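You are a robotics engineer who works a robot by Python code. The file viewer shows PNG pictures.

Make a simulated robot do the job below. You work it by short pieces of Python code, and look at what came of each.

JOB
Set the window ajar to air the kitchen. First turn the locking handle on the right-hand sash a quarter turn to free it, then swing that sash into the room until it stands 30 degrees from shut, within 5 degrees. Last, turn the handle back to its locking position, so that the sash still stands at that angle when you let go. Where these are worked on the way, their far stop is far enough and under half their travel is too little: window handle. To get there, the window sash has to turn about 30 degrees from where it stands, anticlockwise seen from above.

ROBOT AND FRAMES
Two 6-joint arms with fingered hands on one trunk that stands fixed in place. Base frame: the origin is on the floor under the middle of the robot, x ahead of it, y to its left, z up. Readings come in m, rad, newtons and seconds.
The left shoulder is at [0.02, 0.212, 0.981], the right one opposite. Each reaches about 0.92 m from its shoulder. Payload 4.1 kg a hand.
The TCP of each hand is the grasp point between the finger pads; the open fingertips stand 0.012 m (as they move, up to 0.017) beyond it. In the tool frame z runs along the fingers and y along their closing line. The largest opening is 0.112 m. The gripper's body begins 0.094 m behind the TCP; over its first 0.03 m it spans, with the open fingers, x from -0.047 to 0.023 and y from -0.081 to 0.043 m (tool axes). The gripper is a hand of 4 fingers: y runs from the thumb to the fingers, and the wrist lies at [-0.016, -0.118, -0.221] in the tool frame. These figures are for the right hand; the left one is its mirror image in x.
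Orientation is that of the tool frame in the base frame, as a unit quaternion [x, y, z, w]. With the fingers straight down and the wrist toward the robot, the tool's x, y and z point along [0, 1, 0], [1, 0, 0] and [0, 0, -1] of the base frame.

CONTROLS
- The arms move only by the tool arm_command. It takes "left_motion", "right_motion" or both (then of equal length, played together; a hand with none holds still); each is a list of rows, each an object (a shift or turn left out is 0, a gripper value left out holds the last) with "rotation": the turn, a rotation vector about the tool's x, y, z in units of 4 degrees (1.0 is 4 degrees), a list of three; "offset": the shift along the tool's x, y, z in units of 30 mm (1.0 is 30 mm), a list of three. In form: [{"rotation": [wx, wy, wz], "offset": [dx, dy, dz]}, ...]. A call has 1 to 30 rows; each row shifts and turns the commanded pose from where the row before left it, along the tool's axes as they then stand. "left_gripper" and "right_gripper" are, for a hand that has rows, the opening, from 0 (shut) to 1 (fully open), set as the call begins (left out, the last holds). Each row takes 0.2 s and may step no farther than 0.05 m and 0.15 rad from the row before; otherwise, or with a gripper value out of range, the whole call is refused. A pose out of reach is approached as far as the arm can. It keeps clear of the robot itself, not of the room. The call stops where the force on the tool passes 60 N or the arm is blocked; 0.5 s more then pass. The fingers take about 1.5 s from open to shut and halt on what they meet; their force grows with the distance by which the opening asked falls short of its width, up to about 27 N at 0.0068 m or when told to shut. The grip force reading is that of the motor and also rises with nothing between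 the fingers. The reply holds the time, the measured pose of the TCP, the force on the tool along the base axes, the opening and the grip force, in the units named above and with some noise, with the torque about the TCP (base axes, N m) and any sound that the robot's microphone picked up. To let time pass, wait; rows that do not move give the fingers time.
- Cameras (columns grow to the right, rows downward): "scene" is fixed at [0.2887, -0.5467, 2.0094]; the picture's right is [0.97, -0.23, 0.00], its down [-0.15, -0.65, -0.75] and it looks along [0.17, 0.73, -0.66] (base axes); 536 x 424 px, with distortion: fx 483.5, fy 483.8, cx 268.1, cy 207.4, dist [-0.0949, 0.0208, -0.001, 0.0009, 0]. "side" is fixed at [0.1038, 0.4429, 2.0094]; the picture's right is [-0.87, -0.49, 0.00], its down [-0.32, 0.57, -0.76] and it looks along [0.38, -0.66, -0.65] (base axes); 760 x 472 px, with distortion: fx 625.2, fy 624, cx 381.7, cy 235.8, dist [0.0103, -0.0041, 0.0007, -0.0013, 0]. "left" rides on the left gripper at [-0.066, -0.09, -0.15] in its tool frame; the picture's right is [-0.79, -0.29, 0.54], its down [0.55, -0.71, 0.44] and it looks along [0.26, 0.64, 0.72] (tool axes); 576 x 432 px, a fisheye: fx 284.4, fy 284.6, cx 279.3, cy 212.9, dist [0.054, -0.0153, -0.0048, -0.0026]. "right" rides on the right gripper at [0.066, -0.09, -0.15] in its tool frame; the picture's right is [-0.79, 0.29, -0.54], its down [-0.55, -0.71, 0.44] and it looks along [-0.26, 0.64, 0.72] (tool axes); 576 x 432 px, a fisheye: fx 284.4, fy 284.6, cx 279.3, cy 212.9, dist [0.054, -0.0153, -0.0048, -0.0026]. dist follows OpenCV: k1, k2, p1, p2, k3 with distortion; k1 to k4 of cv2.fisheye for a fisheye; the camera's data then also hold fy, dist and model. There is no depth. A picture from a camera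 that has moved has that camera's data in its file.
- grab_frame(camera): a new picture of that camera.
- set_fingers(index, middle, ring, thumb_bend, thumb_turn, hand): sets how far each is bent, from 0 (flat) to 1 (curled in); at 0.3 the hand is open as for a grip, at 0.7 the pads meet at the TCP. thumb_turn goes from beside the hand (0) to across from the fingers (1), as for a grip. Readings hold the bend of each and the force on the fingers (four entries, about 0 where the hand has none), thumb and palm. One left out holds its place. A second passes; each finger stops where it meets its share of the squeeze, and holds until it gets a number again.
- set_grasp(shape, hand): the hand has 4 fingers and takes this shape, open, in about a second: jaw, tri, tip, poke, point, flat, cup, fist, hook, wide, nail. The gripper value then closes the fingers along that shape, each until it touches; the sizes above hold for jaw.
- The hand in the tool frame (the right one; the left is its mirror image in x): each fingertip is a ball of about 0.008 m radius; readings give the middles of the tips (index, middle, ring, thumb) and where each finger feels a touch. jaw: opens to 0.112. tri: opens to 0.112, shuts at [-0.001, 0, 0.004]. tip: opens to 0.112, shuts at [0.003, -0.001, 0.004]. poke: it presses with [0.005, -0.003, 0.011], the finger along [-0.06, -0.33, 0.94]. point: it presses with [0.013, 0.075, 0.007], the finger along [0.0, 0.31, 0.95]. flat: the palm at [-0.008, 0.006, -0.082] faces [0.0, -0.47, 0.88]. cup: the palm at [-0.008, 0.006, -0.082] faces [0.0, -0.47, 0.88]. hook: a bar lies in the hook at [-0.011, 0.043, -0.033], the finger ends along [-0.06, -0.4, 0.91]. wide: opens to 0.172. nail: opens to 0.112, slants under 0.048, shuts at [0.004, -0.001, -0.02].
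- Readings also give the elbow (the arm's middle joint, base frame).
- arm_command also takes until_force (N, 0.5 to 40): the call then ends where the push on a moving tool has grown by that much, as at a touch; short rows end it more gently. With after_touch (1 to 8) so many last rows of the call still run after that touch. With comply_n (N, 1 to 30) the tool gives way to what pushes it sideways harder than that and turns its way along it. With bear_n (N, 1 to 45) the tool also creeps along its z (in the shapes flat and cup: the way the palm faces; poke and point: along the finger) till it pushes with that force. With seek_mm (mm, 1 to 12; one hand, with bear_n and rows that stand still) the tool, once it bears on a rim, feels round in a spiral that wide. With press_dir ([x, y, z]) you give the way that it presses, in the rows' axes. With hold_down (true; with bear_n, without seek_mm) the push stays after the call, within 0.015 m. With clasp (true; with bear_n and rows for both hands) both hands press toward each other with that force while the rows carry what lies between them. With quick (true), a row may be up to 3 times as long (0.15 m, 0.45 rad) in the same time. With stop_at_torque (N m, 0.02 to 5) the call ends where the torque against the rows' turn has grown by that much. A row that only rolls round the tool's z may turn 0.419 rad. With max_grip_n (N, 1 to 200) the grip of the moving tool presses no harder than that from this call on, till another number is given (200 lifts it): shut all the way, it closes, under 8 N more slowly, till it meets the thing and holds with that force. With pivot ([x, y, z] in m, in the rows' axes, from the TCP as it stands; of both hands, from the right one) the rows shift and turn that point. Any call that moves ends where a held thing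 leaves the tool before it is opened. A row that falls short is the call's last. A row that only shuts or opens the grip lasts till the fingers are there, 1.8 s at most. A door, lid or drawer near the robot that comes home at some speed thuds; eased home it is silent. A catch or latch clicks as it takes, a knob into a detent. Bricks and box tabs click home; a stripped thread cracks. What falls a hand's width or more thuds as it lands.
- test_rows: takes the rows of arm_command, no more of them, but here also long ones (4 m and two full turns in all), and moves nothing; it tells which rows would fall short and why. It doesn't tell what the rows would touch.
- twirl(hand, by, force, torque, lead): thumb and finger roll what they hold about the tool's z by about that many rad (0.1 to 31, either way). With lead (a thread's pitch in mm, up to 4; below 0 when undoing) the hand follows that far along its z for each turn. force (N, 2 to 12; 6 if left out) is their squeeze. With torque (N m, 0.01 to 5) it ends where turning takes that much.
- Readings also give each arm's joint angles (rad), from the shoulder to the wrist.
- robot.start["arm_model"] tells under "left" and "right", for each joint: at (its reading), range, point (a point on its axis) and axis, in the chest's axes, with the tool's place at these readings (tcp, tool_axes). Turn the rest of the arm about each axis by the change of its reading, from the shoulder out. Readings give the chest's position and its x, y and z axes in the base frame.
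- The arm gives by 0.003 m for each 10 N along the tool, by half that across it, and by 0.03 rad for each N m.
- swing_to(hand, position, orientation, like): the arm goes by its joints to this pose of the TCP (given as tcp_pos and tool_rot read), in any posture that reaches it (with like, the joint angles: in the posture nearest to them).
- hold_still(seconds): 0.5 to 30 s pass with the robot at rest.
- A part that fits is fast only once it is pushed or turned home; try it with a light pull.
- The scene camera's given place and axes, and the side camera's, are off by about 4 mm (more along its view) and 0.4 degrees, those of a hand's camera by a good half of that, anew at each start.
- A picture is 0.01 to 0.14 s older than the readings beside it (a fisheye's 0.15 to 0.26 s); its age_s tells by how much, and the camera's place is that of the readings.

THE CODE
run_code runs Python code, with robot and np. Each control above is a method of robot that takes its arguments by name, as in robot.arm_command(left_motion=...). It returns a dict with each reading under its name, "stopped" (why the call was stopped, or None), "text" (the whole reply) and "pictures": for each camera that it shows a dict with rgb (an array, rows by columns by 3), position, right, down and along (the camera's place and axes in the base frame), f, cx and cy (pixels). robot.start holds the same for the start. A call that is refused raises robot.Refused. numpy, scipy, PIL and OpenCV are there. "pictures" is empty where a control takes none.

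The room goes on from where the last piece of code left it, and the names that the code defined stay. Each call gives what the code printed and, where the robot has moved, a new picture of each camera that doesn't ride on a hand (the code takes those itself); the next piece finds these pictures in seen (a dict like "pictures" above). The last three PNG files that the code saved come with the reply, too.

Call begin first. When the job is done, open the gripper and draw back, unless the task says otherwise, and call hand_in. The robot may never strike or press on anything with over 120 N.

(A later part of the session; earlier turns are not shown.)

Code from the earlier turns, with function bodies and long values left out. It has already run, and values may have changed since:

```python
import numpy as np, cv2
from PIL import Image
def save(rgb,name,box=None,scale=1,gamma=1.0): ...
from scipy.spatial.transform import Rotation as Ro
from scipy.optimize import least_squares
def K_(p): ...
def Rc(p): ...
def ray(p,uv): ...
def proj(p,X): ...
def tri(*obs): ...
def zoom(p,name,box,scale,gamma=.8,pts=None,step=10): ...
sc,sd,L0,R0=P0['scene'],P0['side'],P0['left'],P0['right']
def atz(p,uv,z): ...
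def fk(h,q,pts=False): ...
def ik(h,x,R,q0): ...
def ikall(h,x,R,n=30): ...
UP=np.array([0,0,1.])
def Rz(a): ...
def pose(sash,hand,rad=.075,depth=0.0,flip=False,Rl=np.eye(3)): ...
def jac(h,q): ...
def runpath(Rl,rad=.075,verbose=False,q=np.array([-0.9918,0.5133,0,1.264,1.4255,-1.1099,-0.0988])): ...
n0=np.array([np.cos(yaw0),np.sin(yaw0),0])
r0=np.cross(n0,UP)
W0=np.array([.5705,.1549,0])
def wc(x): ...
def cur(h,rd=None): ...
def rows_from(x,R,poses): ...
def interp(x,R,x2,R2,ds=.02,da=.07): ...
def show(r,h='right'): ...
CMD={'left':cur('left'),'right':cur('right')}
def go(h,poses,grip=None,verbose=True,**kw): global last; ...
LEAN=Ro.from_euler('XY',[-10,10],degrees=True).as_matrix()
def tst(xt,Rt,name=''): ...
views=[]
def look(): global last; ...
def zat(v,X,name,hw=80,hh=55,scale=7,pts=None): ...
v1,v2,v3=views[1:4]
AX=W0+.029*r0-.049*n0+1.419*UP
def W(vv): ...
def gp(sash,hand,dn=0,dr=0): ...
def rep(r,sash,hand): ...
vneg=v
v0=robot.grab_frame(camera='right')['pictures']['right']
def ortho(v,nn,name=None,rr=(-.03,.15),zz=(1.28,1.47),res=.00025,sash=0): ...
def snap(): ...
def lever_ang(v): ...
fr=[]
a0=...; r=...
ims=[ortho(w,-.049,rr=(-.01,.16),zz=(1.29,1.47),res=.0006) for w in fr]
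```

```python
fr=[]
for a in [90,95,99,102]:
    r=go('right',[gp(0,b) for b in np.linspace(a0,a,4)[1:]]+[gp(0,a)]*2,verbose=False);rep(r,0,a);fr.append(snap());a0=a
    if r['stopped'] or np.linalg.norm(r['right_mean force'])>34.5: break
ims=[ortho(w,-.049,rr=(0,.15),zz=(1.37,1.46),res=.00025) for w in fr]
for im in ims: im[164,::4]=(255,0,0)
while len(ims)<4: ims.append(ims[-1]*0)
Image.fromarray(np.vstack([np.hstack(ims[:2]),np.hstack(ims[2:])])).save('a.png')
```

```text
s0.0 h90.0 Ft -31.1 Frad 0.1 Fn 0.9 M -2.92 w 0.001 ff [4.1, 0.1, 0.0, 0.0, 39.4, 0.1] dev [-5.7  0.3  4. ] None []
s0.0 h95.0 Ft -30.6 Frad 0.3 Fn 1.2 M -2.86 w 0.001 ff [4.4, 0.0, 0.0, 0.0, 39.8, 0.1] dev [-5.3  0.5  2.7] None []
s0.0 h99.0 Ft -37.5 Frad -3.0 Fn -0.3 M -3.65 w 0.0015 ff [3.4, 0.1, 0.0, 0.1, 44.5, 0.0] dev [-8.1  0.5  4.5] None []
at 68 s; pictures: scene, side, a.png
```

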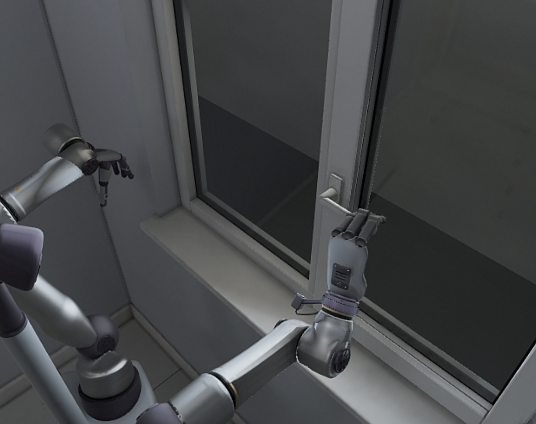

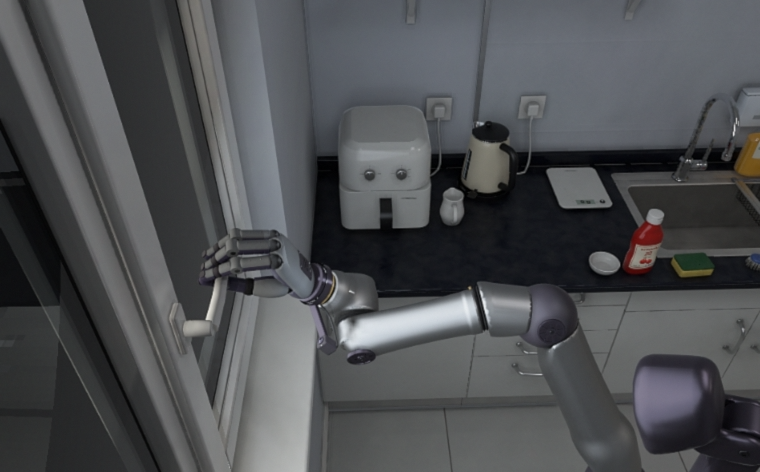

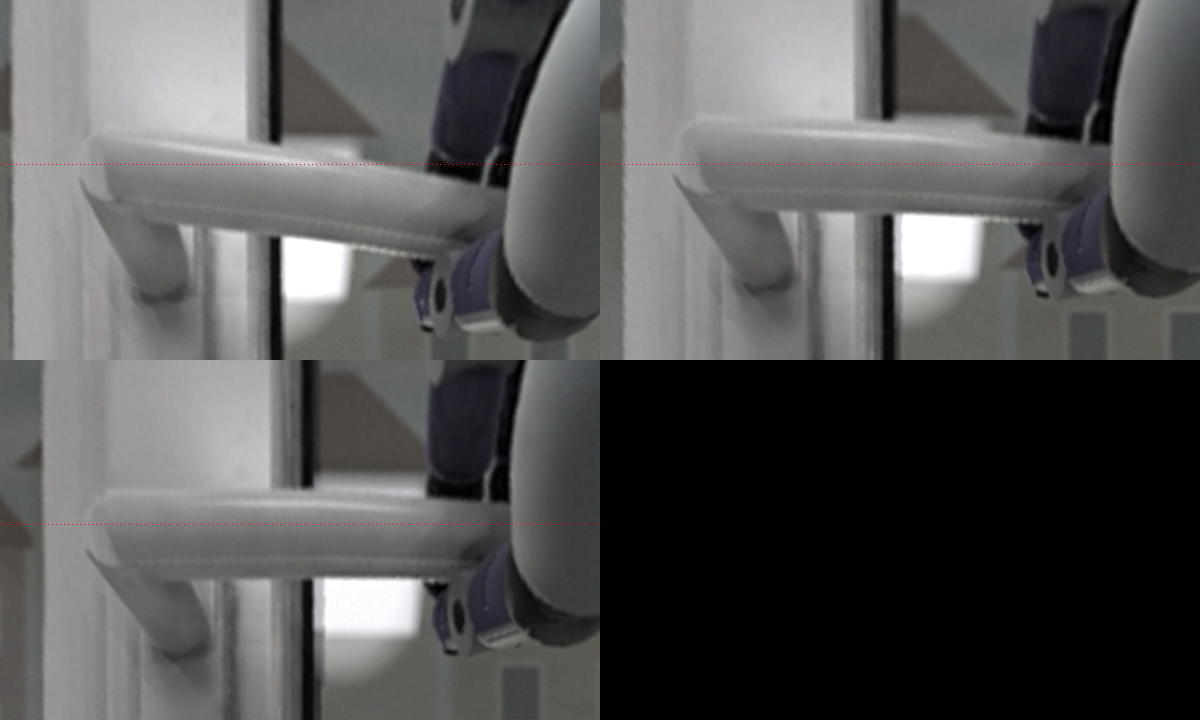

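```python
r=go('right',[gp(0,b) for b in (97,95,93,91,90,90,90,90)],verbose=False);rep(r,0,90)
X,e=tri((v1,(97.5,48)),(v3,(81.5,32.5)),(views[4],proj(views[4],[[.823,-.289,2.0]])[0]));
# hinge line from the lower knuckle (start view) and upper knuckle (later views), in plan
A=[];b=[]
for p,uv in [(R0,(347.5,117.5)),(v1,(97.5,48)),(v3,(81.5,32.5)),(sd,(259.3,254))]:
    o,d=ray(p,uv);nn=np.array([-d[1],d[0]]);nn/=np.linalg.norm(nn);A.append(nn);b.append(nn@o[:2])
A=np.array(A);b=np.array(b);h=np.linalg.lstsq(A,b,rcond=None)[0];print('hinge',h,wc(np.r_[h,0]),A@h-b)
s0=0
for a in [.7,1.5,2.5,4]:
    r=go('right',[gp(b,90) for b in np.linspace(s0,a,4)[1:]]+[gp(a,90)]*2,verbose=False);rep(r,a,90);s0=a
    if r['stopped'] or np.linalg.norm(r['right_mean force'])>25: break
```

```text
s0.0 h90.0 Ft -15.8 Frad 4.0 Fn 1.3 M -1.50 w 0.0007 ff [6.0, 0.1, 0.1, 0.0, 30.5, 0.0] dev [3.2 0.5 0.5] None []
hinge [ 0.817  -0.2829] [ 0.5022 -0.0142  0.    ] [ 0.0009 -0.0008 -0.0014  0.0014]
s0.7 h90.0 Ft -16.3 Frad 3.5 Fn 1.4 M -1.52 w 0.0013 ff [5.1, 0.1, 0.0, 0.0, 30.8, 0.1] dev [ 4.1 -0.2  0. ] None []
s1.5 h90.0 Ft -13.9 Frad 4.5 Fn 0.7 M -1.31 w 0.0008 ff [5.9, 0.2, 0.0, 0.0, 29.3, 0.0] dev [ 3.7  0.5 -0.6] None []
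s2.5 h90.0 Ft -13.3 Frad 4.3 Fn 1.1 M -1.26 w 0.0005 ff [6.2, 0.1, 0.0, 0.0, 30.4, 0.0] dev [3.5 0.4 0.7] None []
s4.0 h90.0 Ft -12.6 Frad 3.5 Fn 0.5 M -1.19 w 0.0006 ff [6.8, 0.2, 0.0, 0.0, 29.5, 0.1] dev [ 4.3  0.7 -1.1] None []
at 74 s; pictures: scene, side
```

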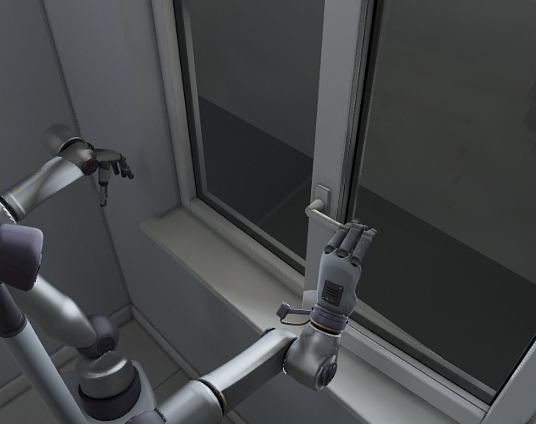

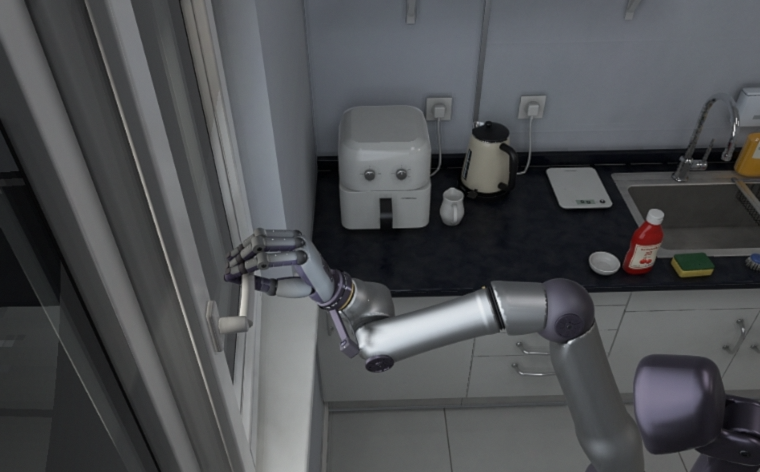

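```python
HG=np.array([.819,-.285,0])
OFF=np.zeros(3)
def gq(sash,hand,off=None):
    x,R=gp(sash,hand);o=OFF if off is None else off
    return x+Rz(np.radians(sash))@(o[0]*r0+o[1]*n0+o[2]*UP),R
OFF=np.array([0.0005,0,-.004])
r=go('right',[gq(4,90)]*4,verbose=False);rep(r,4,90)
for a in [9,14,19,24,28,30]:
    r=go('right',[gq(b,90) for b in np.linspace(s0,a,8)[1:]]+[gq(a,90)]*3,verbose=False);rep(r,a,90);s0=a
    F=Rz(-np.radians(a))@np.array(r['right_mean force'])
    OFF[0]+=np.clip(F@r0*.0002,-.002,.002);OFF[2]+=np.clip(F[2]*.0002,-.002,.002)
    if r['stopped'] or np.linalg.norm(F)>22: break
print(OFF,r['right_joint angles'])
v=snap();zoom(v,'a.png',(0,0,576,432),2,step=40)
```

```text
s4.0 h90.0 Ft -2.9 Frad 1.6 Fn -0.3 M -0.28 w 0.0004 ff [9.3, 1.1, 0.5, 0.1, 6.6, 0.1] dev [3.7 1.9 0.2] None []
s9.0 h90.0 Ft 5.9 Frad 2.3 Fn 1.1 M 0.55 w 0.0 ff [11.5, 1.9, 0.8, 0.0, 6.7, 0.0] dev [5.  2.4 0.1] None []
s14.0 h90.0 Ft 3.3 Frad 2.3 Fn 0.7 M 0.24 w 0.0 ff [10.4, 1.2, 0.5, 0.0, 7.7, 0.0] dev [ 2.8  2.1 -0.2] None []
s19.0 h90.0 Ft 3.2 Frad 2.8 Fn 0.9 M 0.21 w 0.0 ff [10.9, 0.9, 0.2, 0.0, 8.4, 0.0] dev [2.  1.2 0.1] None []
s24.0 h90.0 Ft 3.6 Frad 1.5 Fn 0.9 M 0.25 w 0.0 ff [10.7, 0.8, 0.1, 0.1, 7.5, 0.0] dev [ 3.2  1.1 -1.1] None []
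s28.0 h90.0 Ft 0.6 Frad 1.0 Fn 0.8 M -0.05 w 0.0 ff [8.7, 0.3, 0.0, 0.0, 8.0, 0.0] dev [1.4 1.2 0.1] None []
s30.0 h90.0 Ft 3.4 Frad -2.9 Fn 0.7 M 0.24 w 0.0 ff [10.4, 0.5, 0.1, 0.1, 7.6, 0.1] dev [2.1 2.1 0.2] None []
[ 0.0019  0.     -0.    ] [-0.094, 0.23, 0.0, 1.819, -0.998, -1.529, 0.838]
at 88 s; pictures: scene, side, a.png
```

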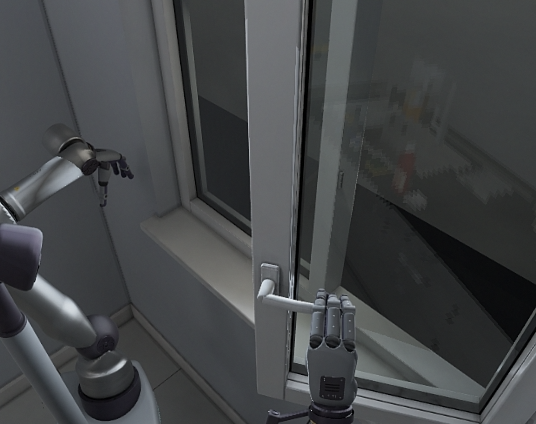

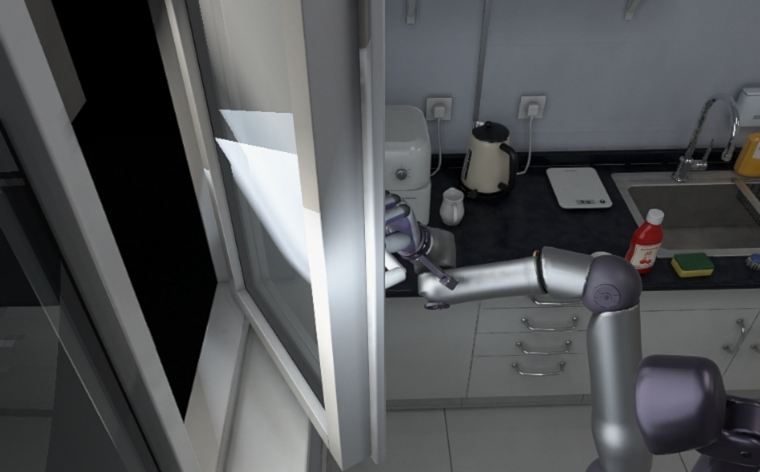

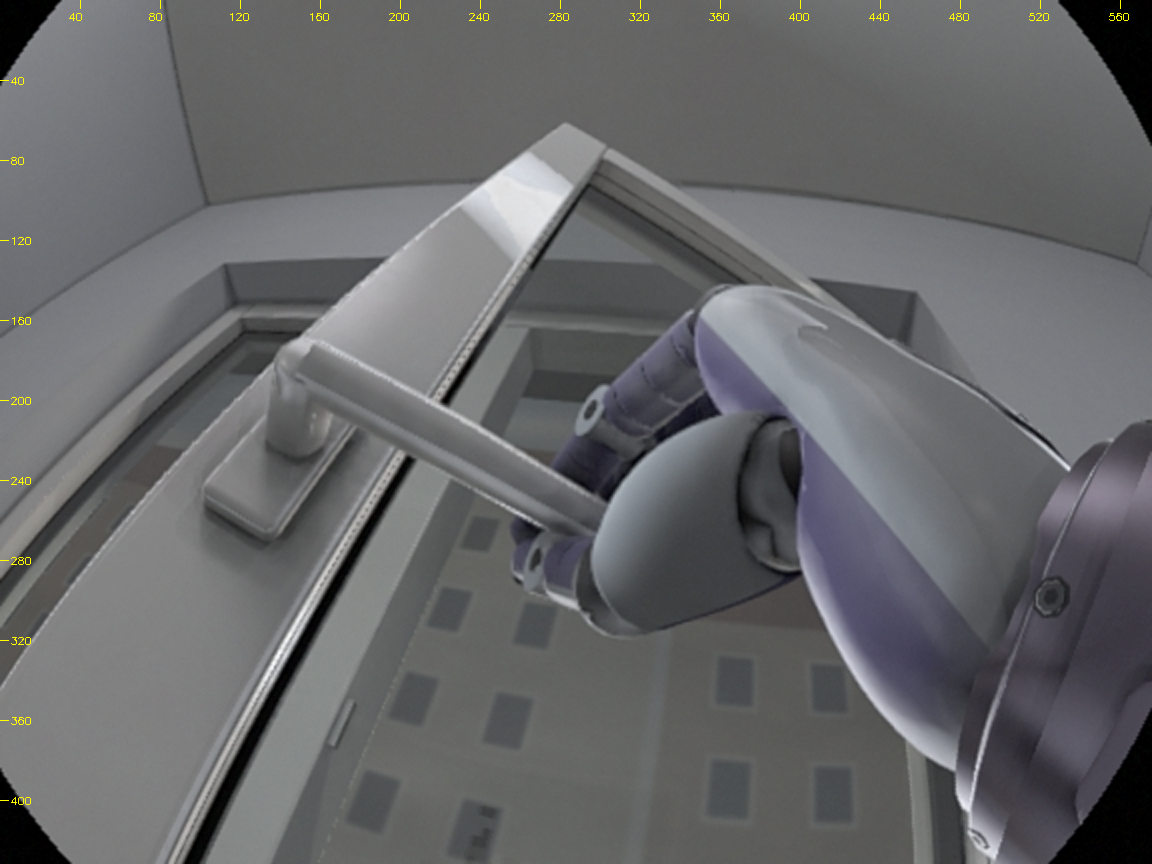

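```python
print(r['right_fingertips'],r['right_touch'],r['right_bend'],r['right_gripper_force'])
def sash_pts(a,pts): return HG+(np.array(pts)-HG)@Rz(np.radians(a)).T
# sash features located along the scene camera's own rays in the shut state
F0=[atz(sc,(344,297.3),1.078),atz(sc,(493,403.8),1.078),atz(sc,(313,306.5),1.015),atz(sc,(331.5,320),1.015),atz(sc,(322,198.5),1.419),atz(sc,(330.5,174),1.452),atz(sc,(341.5,180.5),1.452)]
print(wc(np.array(F0)))
zoom(seen['scene'],'a.png',(230,240,510,424),4.5,pts=sash_pts(30,F0),step=20)
x,R=CMD['right']
ps=[gq(30,b) for b in np.arange(86,-19,-4)]
print(robot.test_rows(right_motion=rows_from(x,R,ps))['text'])
q=np.array(r['right_joint angles'])
for b in range(90,-21,-10):
    q,e=ik('right',*gq(30,b),q);print(b,q.round(2),round(e,4),np.linalg.svd(jac('right',q))[1][-1].round(3))
```

```text
[[0.0063, 0.0036, 0.0028], [-0.0109, -0.0016, -0.0002], [-0.0291, 0.0011, -0.0028], [0.001, -0.0062, 0.0029]] [[0.0084, 0.0079, -0.0165], [-0.0103, 0.0067, -0.0185], None, [0.0008, -0.0073, -0.0211]] [0.72, 0.74, 0.73, 0.71, 1.0] 27.3
[[ 0.0661  0.0347  1.078 ]
 [ 0.4575  0.0375  1.078 ]
 [ 0.003  -0.0008  1.015 ]
 [ 0.0627  0.001   1.015 ]
 [ 0.0324 -0.0465  1.419 ]
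 [ 0.0206 -0.012   1.452 ]
 [ 0.0477 -0.0125  1.452 ]]
every row is in reach
right fingertips at the last pose, as now bent (base frame): [[0.379, -0.063, 1.334], [0.369, -0.057, 1.319], [0.367, -0.055, 1.301], [0.37, -0.055, 1.332]]
90 [-0.1   0.23  0.    1.83 -1.   -1.53  0.83] 0.0 0.126
80 [-0.13  0.18  0.    1.97 -0.87 -1.49  0.85] 0.0 0.13
70 [-0.18  0.13  0.    2.1  -0.72 -1.44  0.87] 0.0 0.127
60 [-0.26  0.08  0.    2.21 -0.56 -1.37  0.89] 0.0 0.118
50 [-0.35  0.02  0.    2.29 -0.37 -1.29  0.9 ] 0.0 0.106
40 [-0.47 -0.04  0.    2.34 -0.16 -1.17  0.9 ] 0.0 0.092
30 [-0.6  -0.1   0.    2.35  0.09 -1.04  0.86] 0.0 0.08
20 [-0.73 -0.16  0.    2.32  0.39 -0.91  0.75] 0.0 0.07
10 [-0.84 -0.21  0.    2.25  0.73 -0.8   0.57] 0.0 0.065
0 [-0.91 -0.24  0.    2.16  1.08 -0.74  0.35] 0.0 0.065
-10 [-0.95 -0.26  0.    2.06  1.42 -0.74  0.15] 0.0 0.067
-20 [-0.98 -0.26  0.    1.96  1.72 -0.79 -0.02] 0.0 0.069
at 88 s; pictures: scene, side, a.png
```

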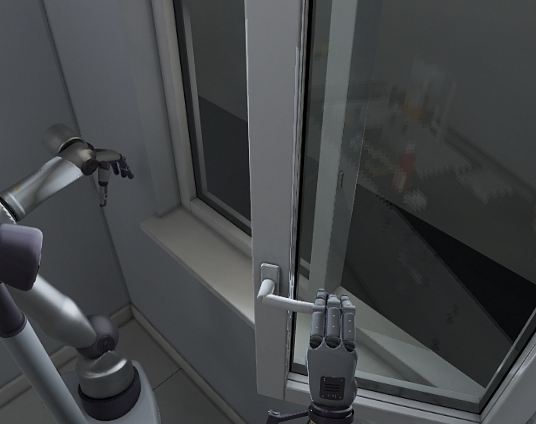

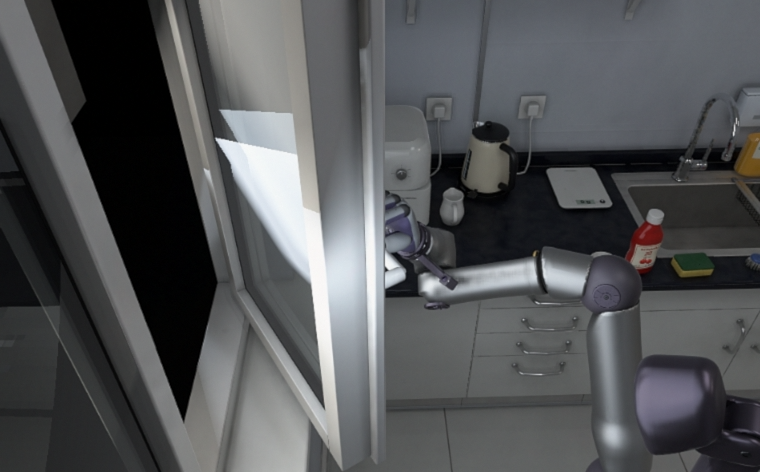

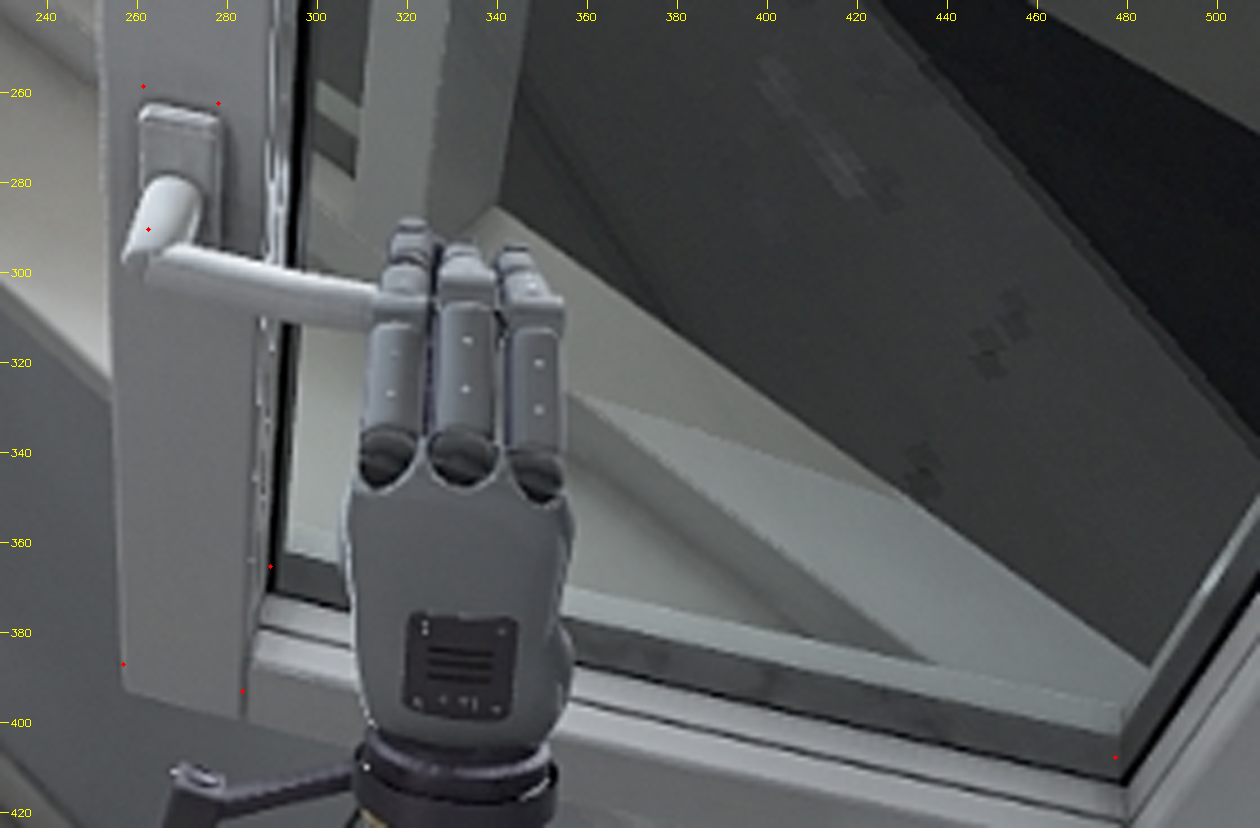

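```python
def yawof(a,b): return np.degrees(np.arctan2(b[0]-a[0],-(b[1]-a[1])))
y0=yawof(F0[0],F0[1]);p=seen['scene']
F1=[atz(p,(289.7,371),1.078),atz(p,(479.7,413.7),1.078),atz(p,(257.5,392.5),1.015),atz(p,(283.7,399),1.015)]
print(y0,yawof(F1[0],F1[1]),yawof(F1[0],F1[1])-y0,np.linalg.norm(F0[1]-F0[0]),np.linalg.norm(F1[1]-F1[0]))
def fit(v): return ((np.r_[v[:2],0]+(np.array(F0[:4])-np.r_[v[:2],0])@Rz(np.radians(v[2])).T)-np.array(F1))[:,:2].ravel()
o=least_squares(fit,[.82,-.285,30]);print(o.x,wc(np.r_[o.x[:2],0]),o.fun)
v=snap()
im=ortho(v,-.049,rr=(-.01,.15),zz=(1.36,1.47),res=.00025,sash=30);im[204,::4]=(255,0,0);im[::4,156]=(255,0,0);Image.fromarray(im).save('a.png')
```

```text
31.408916651832083 61.58525062605348 30.176333974221397 0.3913620941620986 0.3922740016817378
[ 0.8406 -0.2947 30.1148] [ 0.5245 -0.0001  0.    ] [ 0.0007  0.     -0.0003  0.0001 -0.0008 -0.0004  0.0004  0.0003]
at 88 s; pictures: a.png
```

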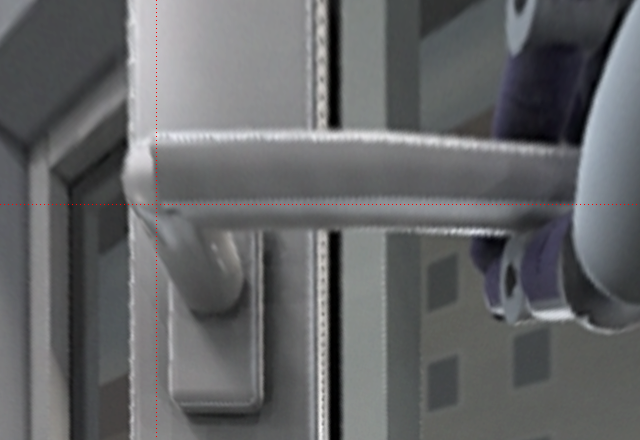

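```python
r=go('right',[gq(30,90)]*6,grip=.3,verbose=False);rep(r,30,90)
RAD=.084
xg,Rg=pose(0,0,rad=RAD,depth=.016,Rl=LEAN)
HGo=HG.copy()
xg=AX-RAD*UP+.016*n0+.001*r0
OFF=np.array([0.001,-.007,-.001])
x,R=CMD['right'];x2,R2=gq(30,90)
r=go('right',interp(x,R,x2,R2,ds=.003)+[(x2,R2)]*2,verbose=False);rep(r,30,90)
r=go('right',[(x2,R2)]*10,grip=0,max_grip_n=12,verbose=False);rep(r,30,90)
r=go('right',[(x2,R2)]*5,grip=0,max_grip_n=200,verbose=False);rep(r,30,90);print(r['right_fingertips'],r['right_touch'])
v=snap();zoom(v,'a.png',(80,120,420,400),3,step=20)
```

```text
s30.0 h90.0 Ft 0.1 Frad 0.2 Fn 0.1 M 0.01 w 0.0339 ff [0.0, 0.0, 0.0, 0.0, 0.0, 0.0] dev [-2.   2.1  0.1] None []
s30.0 h90.0 Ft -0.5 Frad 0.2 Fn 0.2 M -0.05 w 0.0339 ff [0.0, 0.0, 0.1, 0.0, 0.1, 0.0] dev [-0.7  3.6 -0.5] None []
s30.0 h90.0 Ft 1.5 Frad 0.1 Fn 0.6 M 0.21 w 0.0017 ff [3.5, 1.7, 2.3, 0.0, 7.4, 0.0] dev [-0.2  3.6  0.1] None []
s30.0 h90.0 Ft 2.6 Frad 0.3 Fn 1.4 M 0.25 w 0.0005 ff [5.6, 1.0, 2.7, 0.1, 2.8, 0.0] dev [-0.5  3.7  0.2] None []
[[0.0072, 0.0072, 0.0025], [-0.0105, 0.0022, 0.0032], [-0.0287, 0.0042, -0.0008], [0.0004, -0.0014, 0.0005]] [[0.0097, 0.0123, -0.0163], [-0.0104, 0.0099, -0.017], [-0.0303, 0.0103, -0.0208], [0.0011, -0.0054, -0.0201]]
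at 98 s; pictures: scene, side, a.png
```

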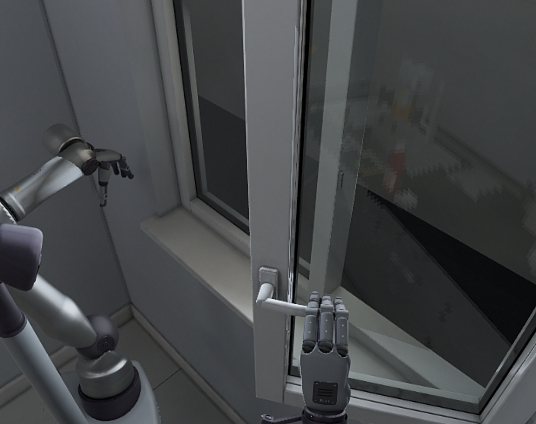

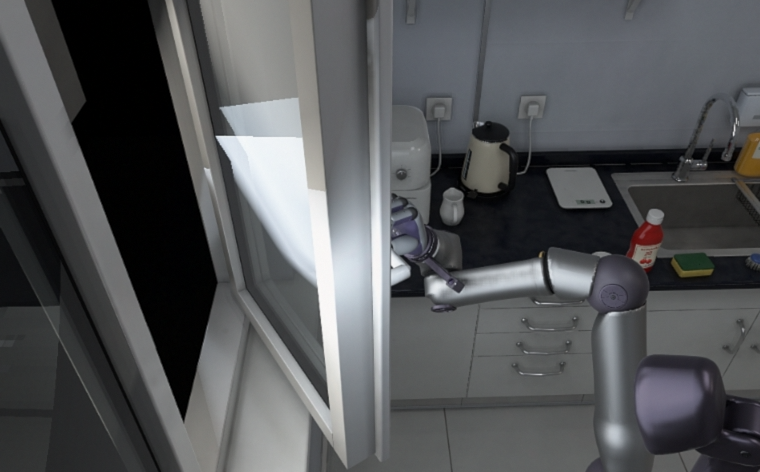

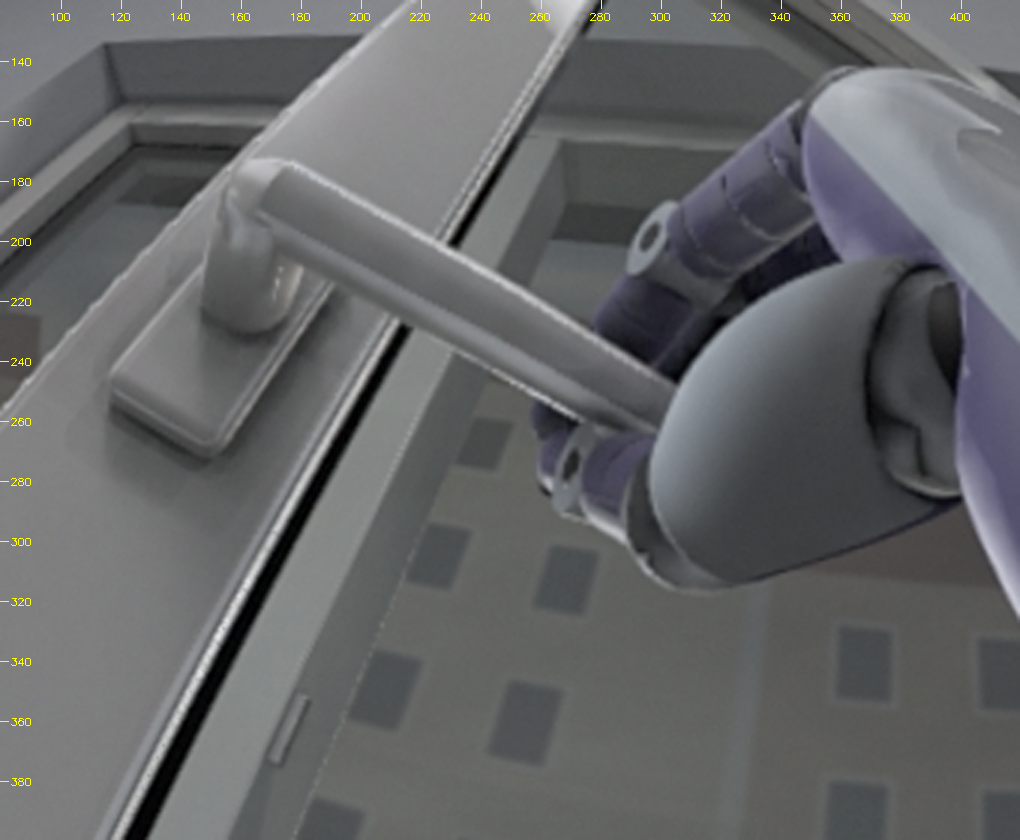

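```python
OFF=np.array([-0.001,-.001,-.001])
r=go('right',[gq(30,90,OFF-np.array([0,.003,0]))]+[gq(30,90)]*3,verbose=False);rep(r,30,90)
a0=90;fr=[]
for a in [85,80,75,70,62]:
    r=go('right',[gq(30,b) for b in np.linspace(a0,a,5)[1:]]+[gq(30,a)]*2,verbose=False);rep(r,30,a);print('    ',r.get('right_touch'));fr.append(snap());a0=a
    if r['stopped'] or np.linalg.norm(r['right_mean force'])>40: break
ims=[ortho(w,-.057,rr=(-.01,.16),zz=(1.29,1.47),res=.0006,sash=30) for w in fr]
Image.fromarray(np.hstack(ims)).save('a.png');zoom(fr[-1],'b.png',(80,120,420,400),3,step=20)
```

```text
s30.0 h90.0 Ft 2.2 Frad 0.2 Fn 0.5 M 0.25 w 0.0002 ff [0.5, 0.0, 0.7, 0.0, 0.1, 0.1] dev [-1.9  2.5 -0.2] None []
s30.0 h85.0 Ft 2.9 Frad -0.3 Fn 1.6 M 0.34 w 0.0003 ff [0.9, 0.0, 2.5, 0.1, 0.1, 0.0] dev [0. 0. 0.] stopped in row 4 (right hand): the held thing left the tool; the commanded pose is now the measured one ['stopped in row 4 (right hand): the held thing left the tool; the commanded pose is now the measured one']
     [[0.0091, 0.0136, -0.0224], None, [-0.0293, 0.0134, -0.0257], None]
at 100 s; pictures: scene, side, a.png, b.png
```

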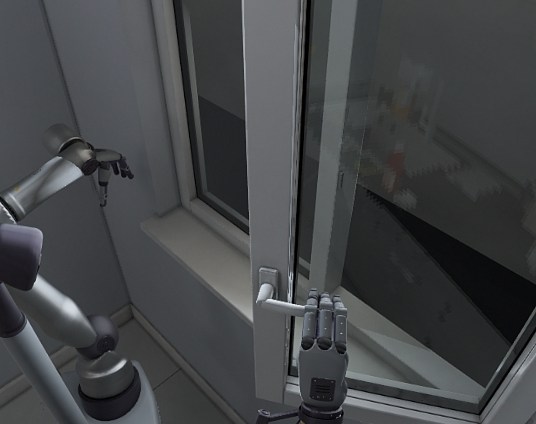

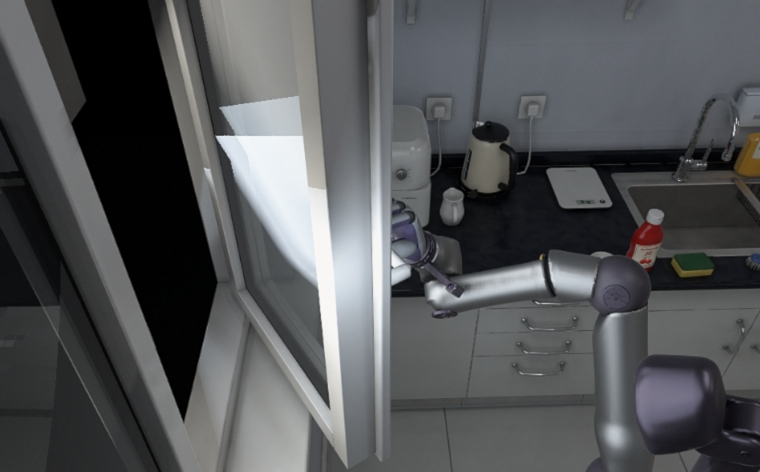

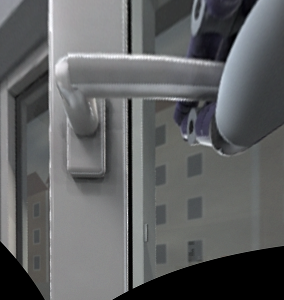

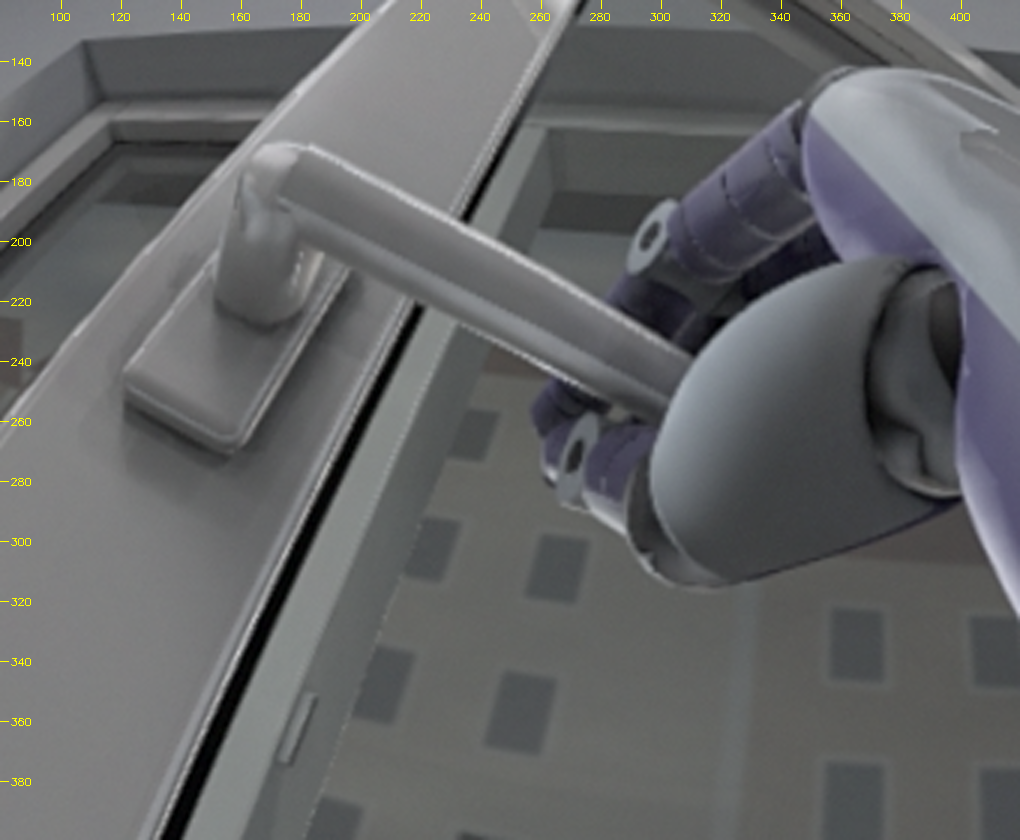

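```python
x,R=cur('right');S=Rz(np.radians(30));loc=S.T@(x-HG)+HG;print(wc(loc),wc(S.T@(gq(30,87)[0]-HG)+HG))
OFF=np.array([0.001,-.005,-.001])
a0=87;fr=[]
r=go('right',[gq(30,87)]*3,verbose=False);rep(r,30,87)
for a in [83,79,75,70]:
    r=go('right',[gq(30,b) for b in np.linspace(a0,a,4)[1:]]+[gq(30,a)]*2,verbose=False);rep(r,30,a);print('    ',r.get('right_touch'));fr.append(snap());a0=a
    if r['stopped'] or np.linalg.norm(r['right_mean force'])>40: break
ims=[ortho(w,-.063,rr=(-.01,.16),zz=(1.29,1.47),res=.0006,sash=30) for w in fr]
Image.fromarray(np.hstack(ims)).save('a.png');zoom(fr[-1],'b.png',(80,120,420,400),3,step=20)
```

```text
[ 0.1139 -0.0343  1.4146] [ 0.1119 -0.034   1.4146]
s30.0 h87.0 Ft 2.1 Frad -0.1 Fn 0.8 M 0.25 w 0.0006 ff [0.1, 0.0, 2.1, 0.0, 0.0, 0.0] dev [ 2.  -0.4 -1. ] None []
s30.0 h83.0 Ft 12.4 Frad 0.2 Fn 0.8 M 1.28 w 0.0005 ff [3.2, 1.3, 7.2, 0.0, 0.1, 0.0] dev [ 4.8 -1.5 -0.7] None []
     [[0.0081, 0.0164, -0.0241], [-0.0106, 0.0166, -0.0234], [-0.0313, 0.0197, -0.0265], None]
s30.0 h79.0 Ft 23.9 Frad -1.8 Fn 2.1 M 2.50 w 0.0006 ff [6.6, 4.2, 11.6, 0.0, 0.0, 0.0] dev [ 8.2 -3.7 -2.8] None []
     [[0.0078, 0.0181, -0.0265], [-0.0109, 0.0211, -0.0264], [-0.0316, 0.0253, -0.0284], None]
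s30.0 h75.0 Ft 29.3 Frad -4.1 Fn 1.0 M 3.01 w 0.0003 ff [8.7, 6.9, 11.7, 0.0, 0.0, 0.1] dev [ 9.  -4.9 -2.6] None []
     [[0.0082, 0.0214, -0.0278], [-0.0124, 0.0234, -0.0267], [-0.0332, 0.0274, -0.0296], None]
s30.0 h70.0 Ft 28.7 Frad -7.4 Fn 1.3 M 2.96 w 0.0006 ff [10.0, 8.1, 9.6, 0.0, 0.0, 0.0] dev [10.5 -5.8 -2.4] None []
     [[0.0087, 0.0215, -0.029], [-0.0119, 0.0255, -0.0285], [-0.033, 0.0301, -0.0302], None]
at 105 s; pictures: scene, side, a.png, b.png
```

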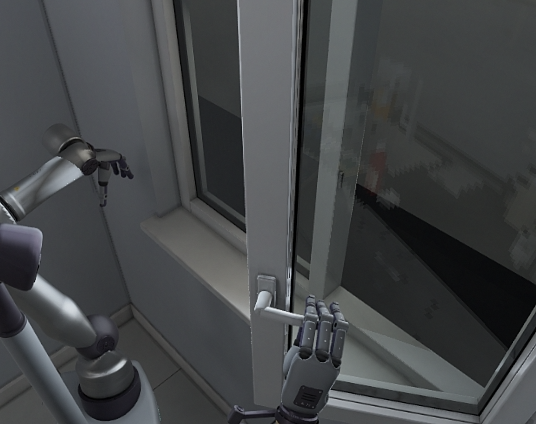

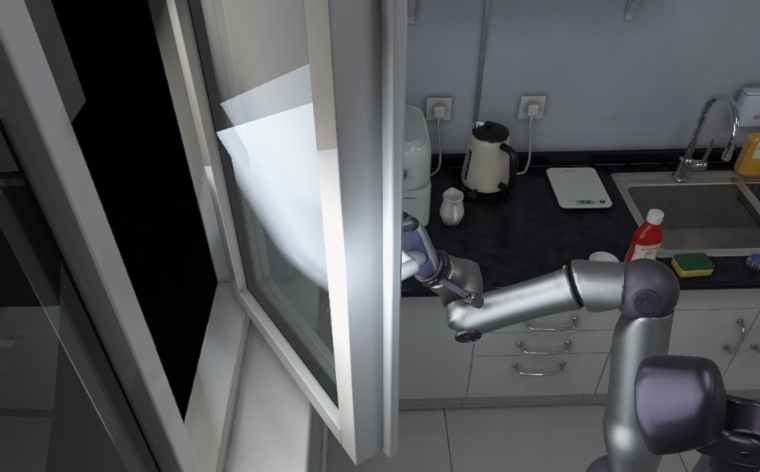

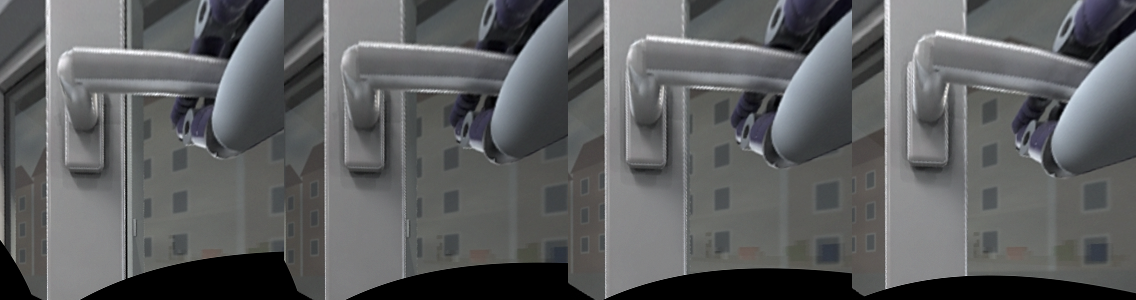

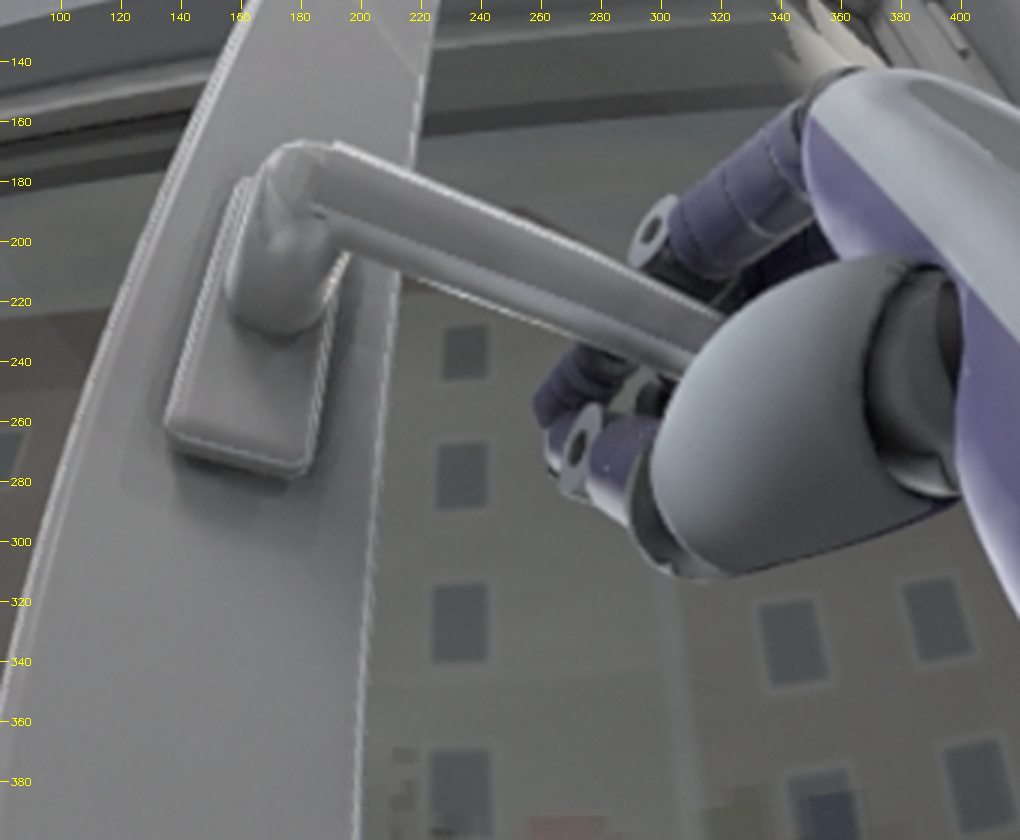

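```python
fr=[]
for a,dn in [(60,-.002),(50,.002),(40,.005),(30,.007)]:
    O0=OFF.copy();OFF[1]=dn
    F=np.array(r['right_mean force']);H=Ro.from_rotvec(-n0*np.radians(a0)).as_matrix();rad=H@(-UP);frad=(S@rad)@F
    d=np.clip(frad*.00025,-.002,.002)*rad;OFF[0]+=d@r0;OFF[2]+=d[2]
    ts=np.linspace(0,1,7)[1:]
    r=go('right',[gq(30,a0+(a-a0)*t,O0+(OFF-O0)*t) for t in ts]+[gq(30,a)]*2,verbose=False);rep(r,30,a);print('    ',r.get('right_touch'),OFF);fr.append(snap());a0=a
    if r['stopped'] or np.linalg.norm(r['right_mean force'])>40: break
ims=[ortho(w,-.063,rr=(-.01,.16),zz=(1.29,1.47),res=.0006,sash=30) for w in fr]
Image.fromarray(np.hstack(ims)).save('a.png');zoom(fr[-1],'b.png',(80,120,420,400),3,step=20)
```

```text
s30.0 h60.0 Ft 30.4 Frad -3.5 Fn 1.0 M 2.99 w 0.0005 ff [10.9, 6.1, 10.8, 0.0, 0.1, 0.0] dev [ 9.3 -5.2 -2.4] None []
     [[0.0088, 0.0239, -0.0316], [-0.0123, 0.0269, -0.0309], [-0.033, 0.0321, -0.0327], None] [-0.0007 -0.002  -0.0004]
s30.0 h50.0 Ft 31.8 Frad -4.7 Fn 2.2 M 3.03 w 0.0008 ff [14.2, 7.9, 8.3, 0.0, 0.1, 0.0] dev [ 9.3 -6.6 -3.9] None []
     [[0.0089, 0.0257, -0.032], [-0.0125, 0.0292, -0.031], [-0.0323, 0.0331, -0.0338], None] [-0.0015  0.002   0.0001]
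s30.0 h40.0 Ft 32.8 Frad -5.2 Fn 2.7 M 3.05 w 0.0007 ff [16.2, 8.9, 6.4, 0.1, 0.0, 0.1] dev [ 9.1 -4.7 -1. ] None []
     [[0.0093, 0.0245, -0.0315], [-0.0126, 0.0283, -0.0323], [-0.0334, 0.033, -0.0351], None] [-0.0024  0.005   0.0008]
s30.0 h30.0 Ft 33.3 Frad -4.4 Fn 2.4 M 2.89 w 0.0007 ff [19.0, 8.7, 4.9, 0.0, 0.1, 0.0] dev [ 9.2 -6.7 -1. ] None []
     [[0.0082, 0.0252, -0.0316], [-0.0102, 0.0273, -0.0315], [-0.0329, 0.0333, -0.0352], None] [-0.0032  0.007   0.0018]
at 112 s; pictures: scene, side, a.png, b.png
```

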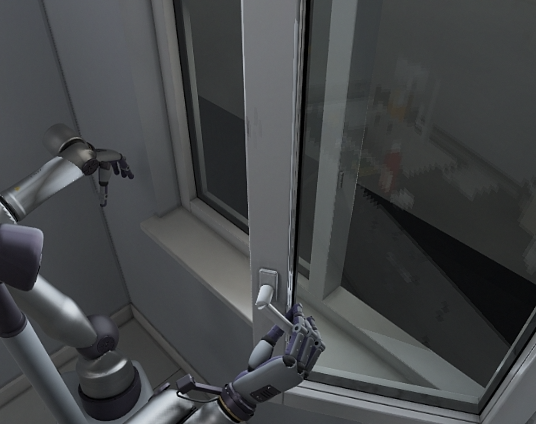

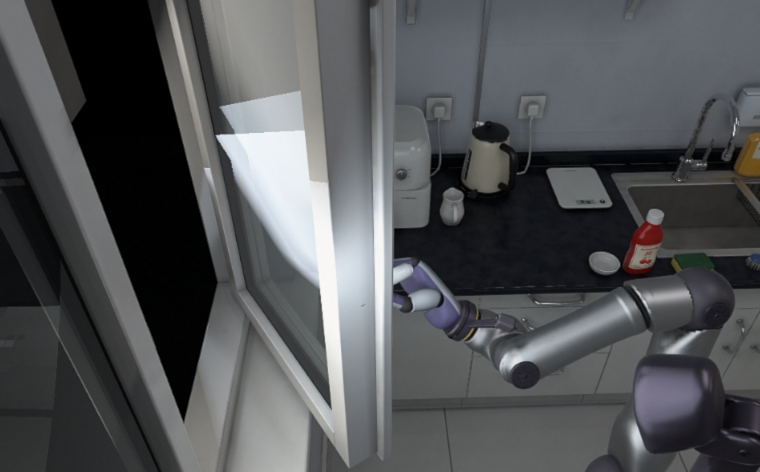

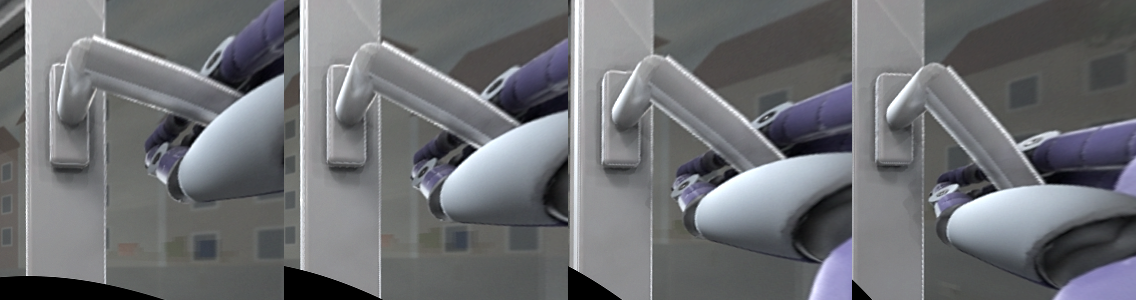

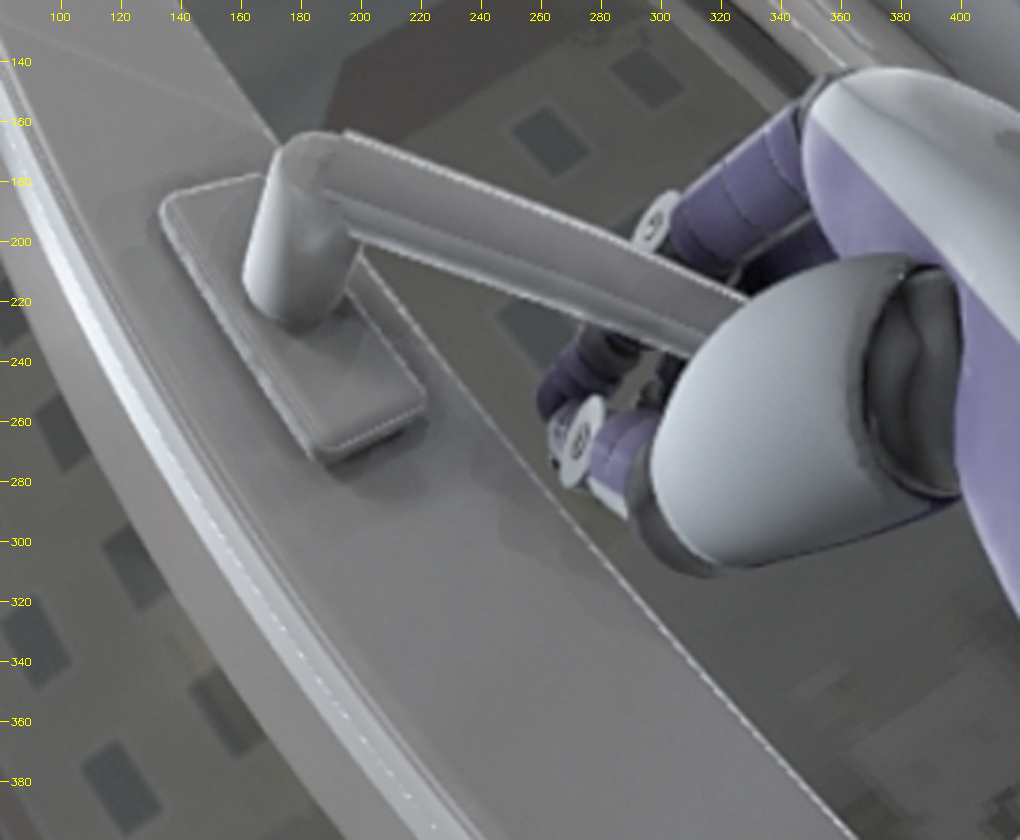

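```python
def to_s(X,a=30): return wc(HG+(np.atleast_2d(X)-HG)@Rz(-np.radians(a)).T)
def from_s(c,a=30):
    c=np.atleast_2d(c);return HG+(W0+c[:,:1]*r0+c[:,1:2]*n0+c[:,2:3]*UP-HG)@Rz(np.radians(a)).T
# plate corners calibrated in the shut state from the close view
vv=views[4]
def onplane(v,uv,nn):
    o,d=ray(v,uv);return wc(o+d*((nn-(o-W0)@n0)/(d@n0)))
PL=np.array([onplane(vv,uv,-.011) for uv in [(122.5,234.5),(205.5,282.5),(142,212.5)]]);print(PL)
TL,BL,TR=PL;BR=BL+TR-TL
obs=np.array([(133.3,188.3),(187.3,271.3),(221.7,253)])
o=least_squares(lambda d:(proj(fr[-1],from_s(np.array([TL,BL,BR])+d))-obs).ravel(),np.zeros(3));print('sash shift',o.x,o.fun)
x,R=cur('right');print('tips',to_s(x+np.array(r['right_fingertips'])@R.T)-o.x)
print('touch',to_s(x+np.array([t for t in r['right_touch'] if t])@R.T)-o.x)
r=go('right',[gq(30,b) for b in (32,34,36,38,40,42,43,44,44,44)],verbose=False);rep(r,30,44);print(r.get('right_touch'))
v=snap();ortho(v,-.067,'a.png',rr=(-.01,.16),zz=(1.29,1.47),res=.0003,sash=30);zoom(v,'b.png',(80,120,420,400),3,step=20)
```

```text
[[ 0.017  -0.011   1.4509]
 [ 0.0155 -0.011   1.3838]
 [ 0.0422 -0.011   1.4505]]
sash shift [ 0.0045 -0.0206  0.0005] [ 1.1792 -1.0172 -0.7626 -0.1133 -0.2021  1.139 ]
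tips [[ 0.0766 -0.005   1.3726]
 [ 0.0771 -0.0005  1.3516]
 [ 0.0986 -0.0033  1.342 ]
 [ 0.0717 -0.0083  1.3622]]
touch [[ 0.0846 -0.0425  1.3706]
 [ 0.096  -0.0394  1.3563]
 [ 0.1128 -0.0399  1.3395]]
s30.0 h44.0 Ft -0.2 Frad -0.3 Fn 0.4 M 0.02 w 0.0 ff [0.0, 0.1, 0.1, 0.0, 0.0, 0.1] dev [-0.2 -1.5 -0.4] None []
None
at 114 s; pictures: scene, side, a.png, b.png
```

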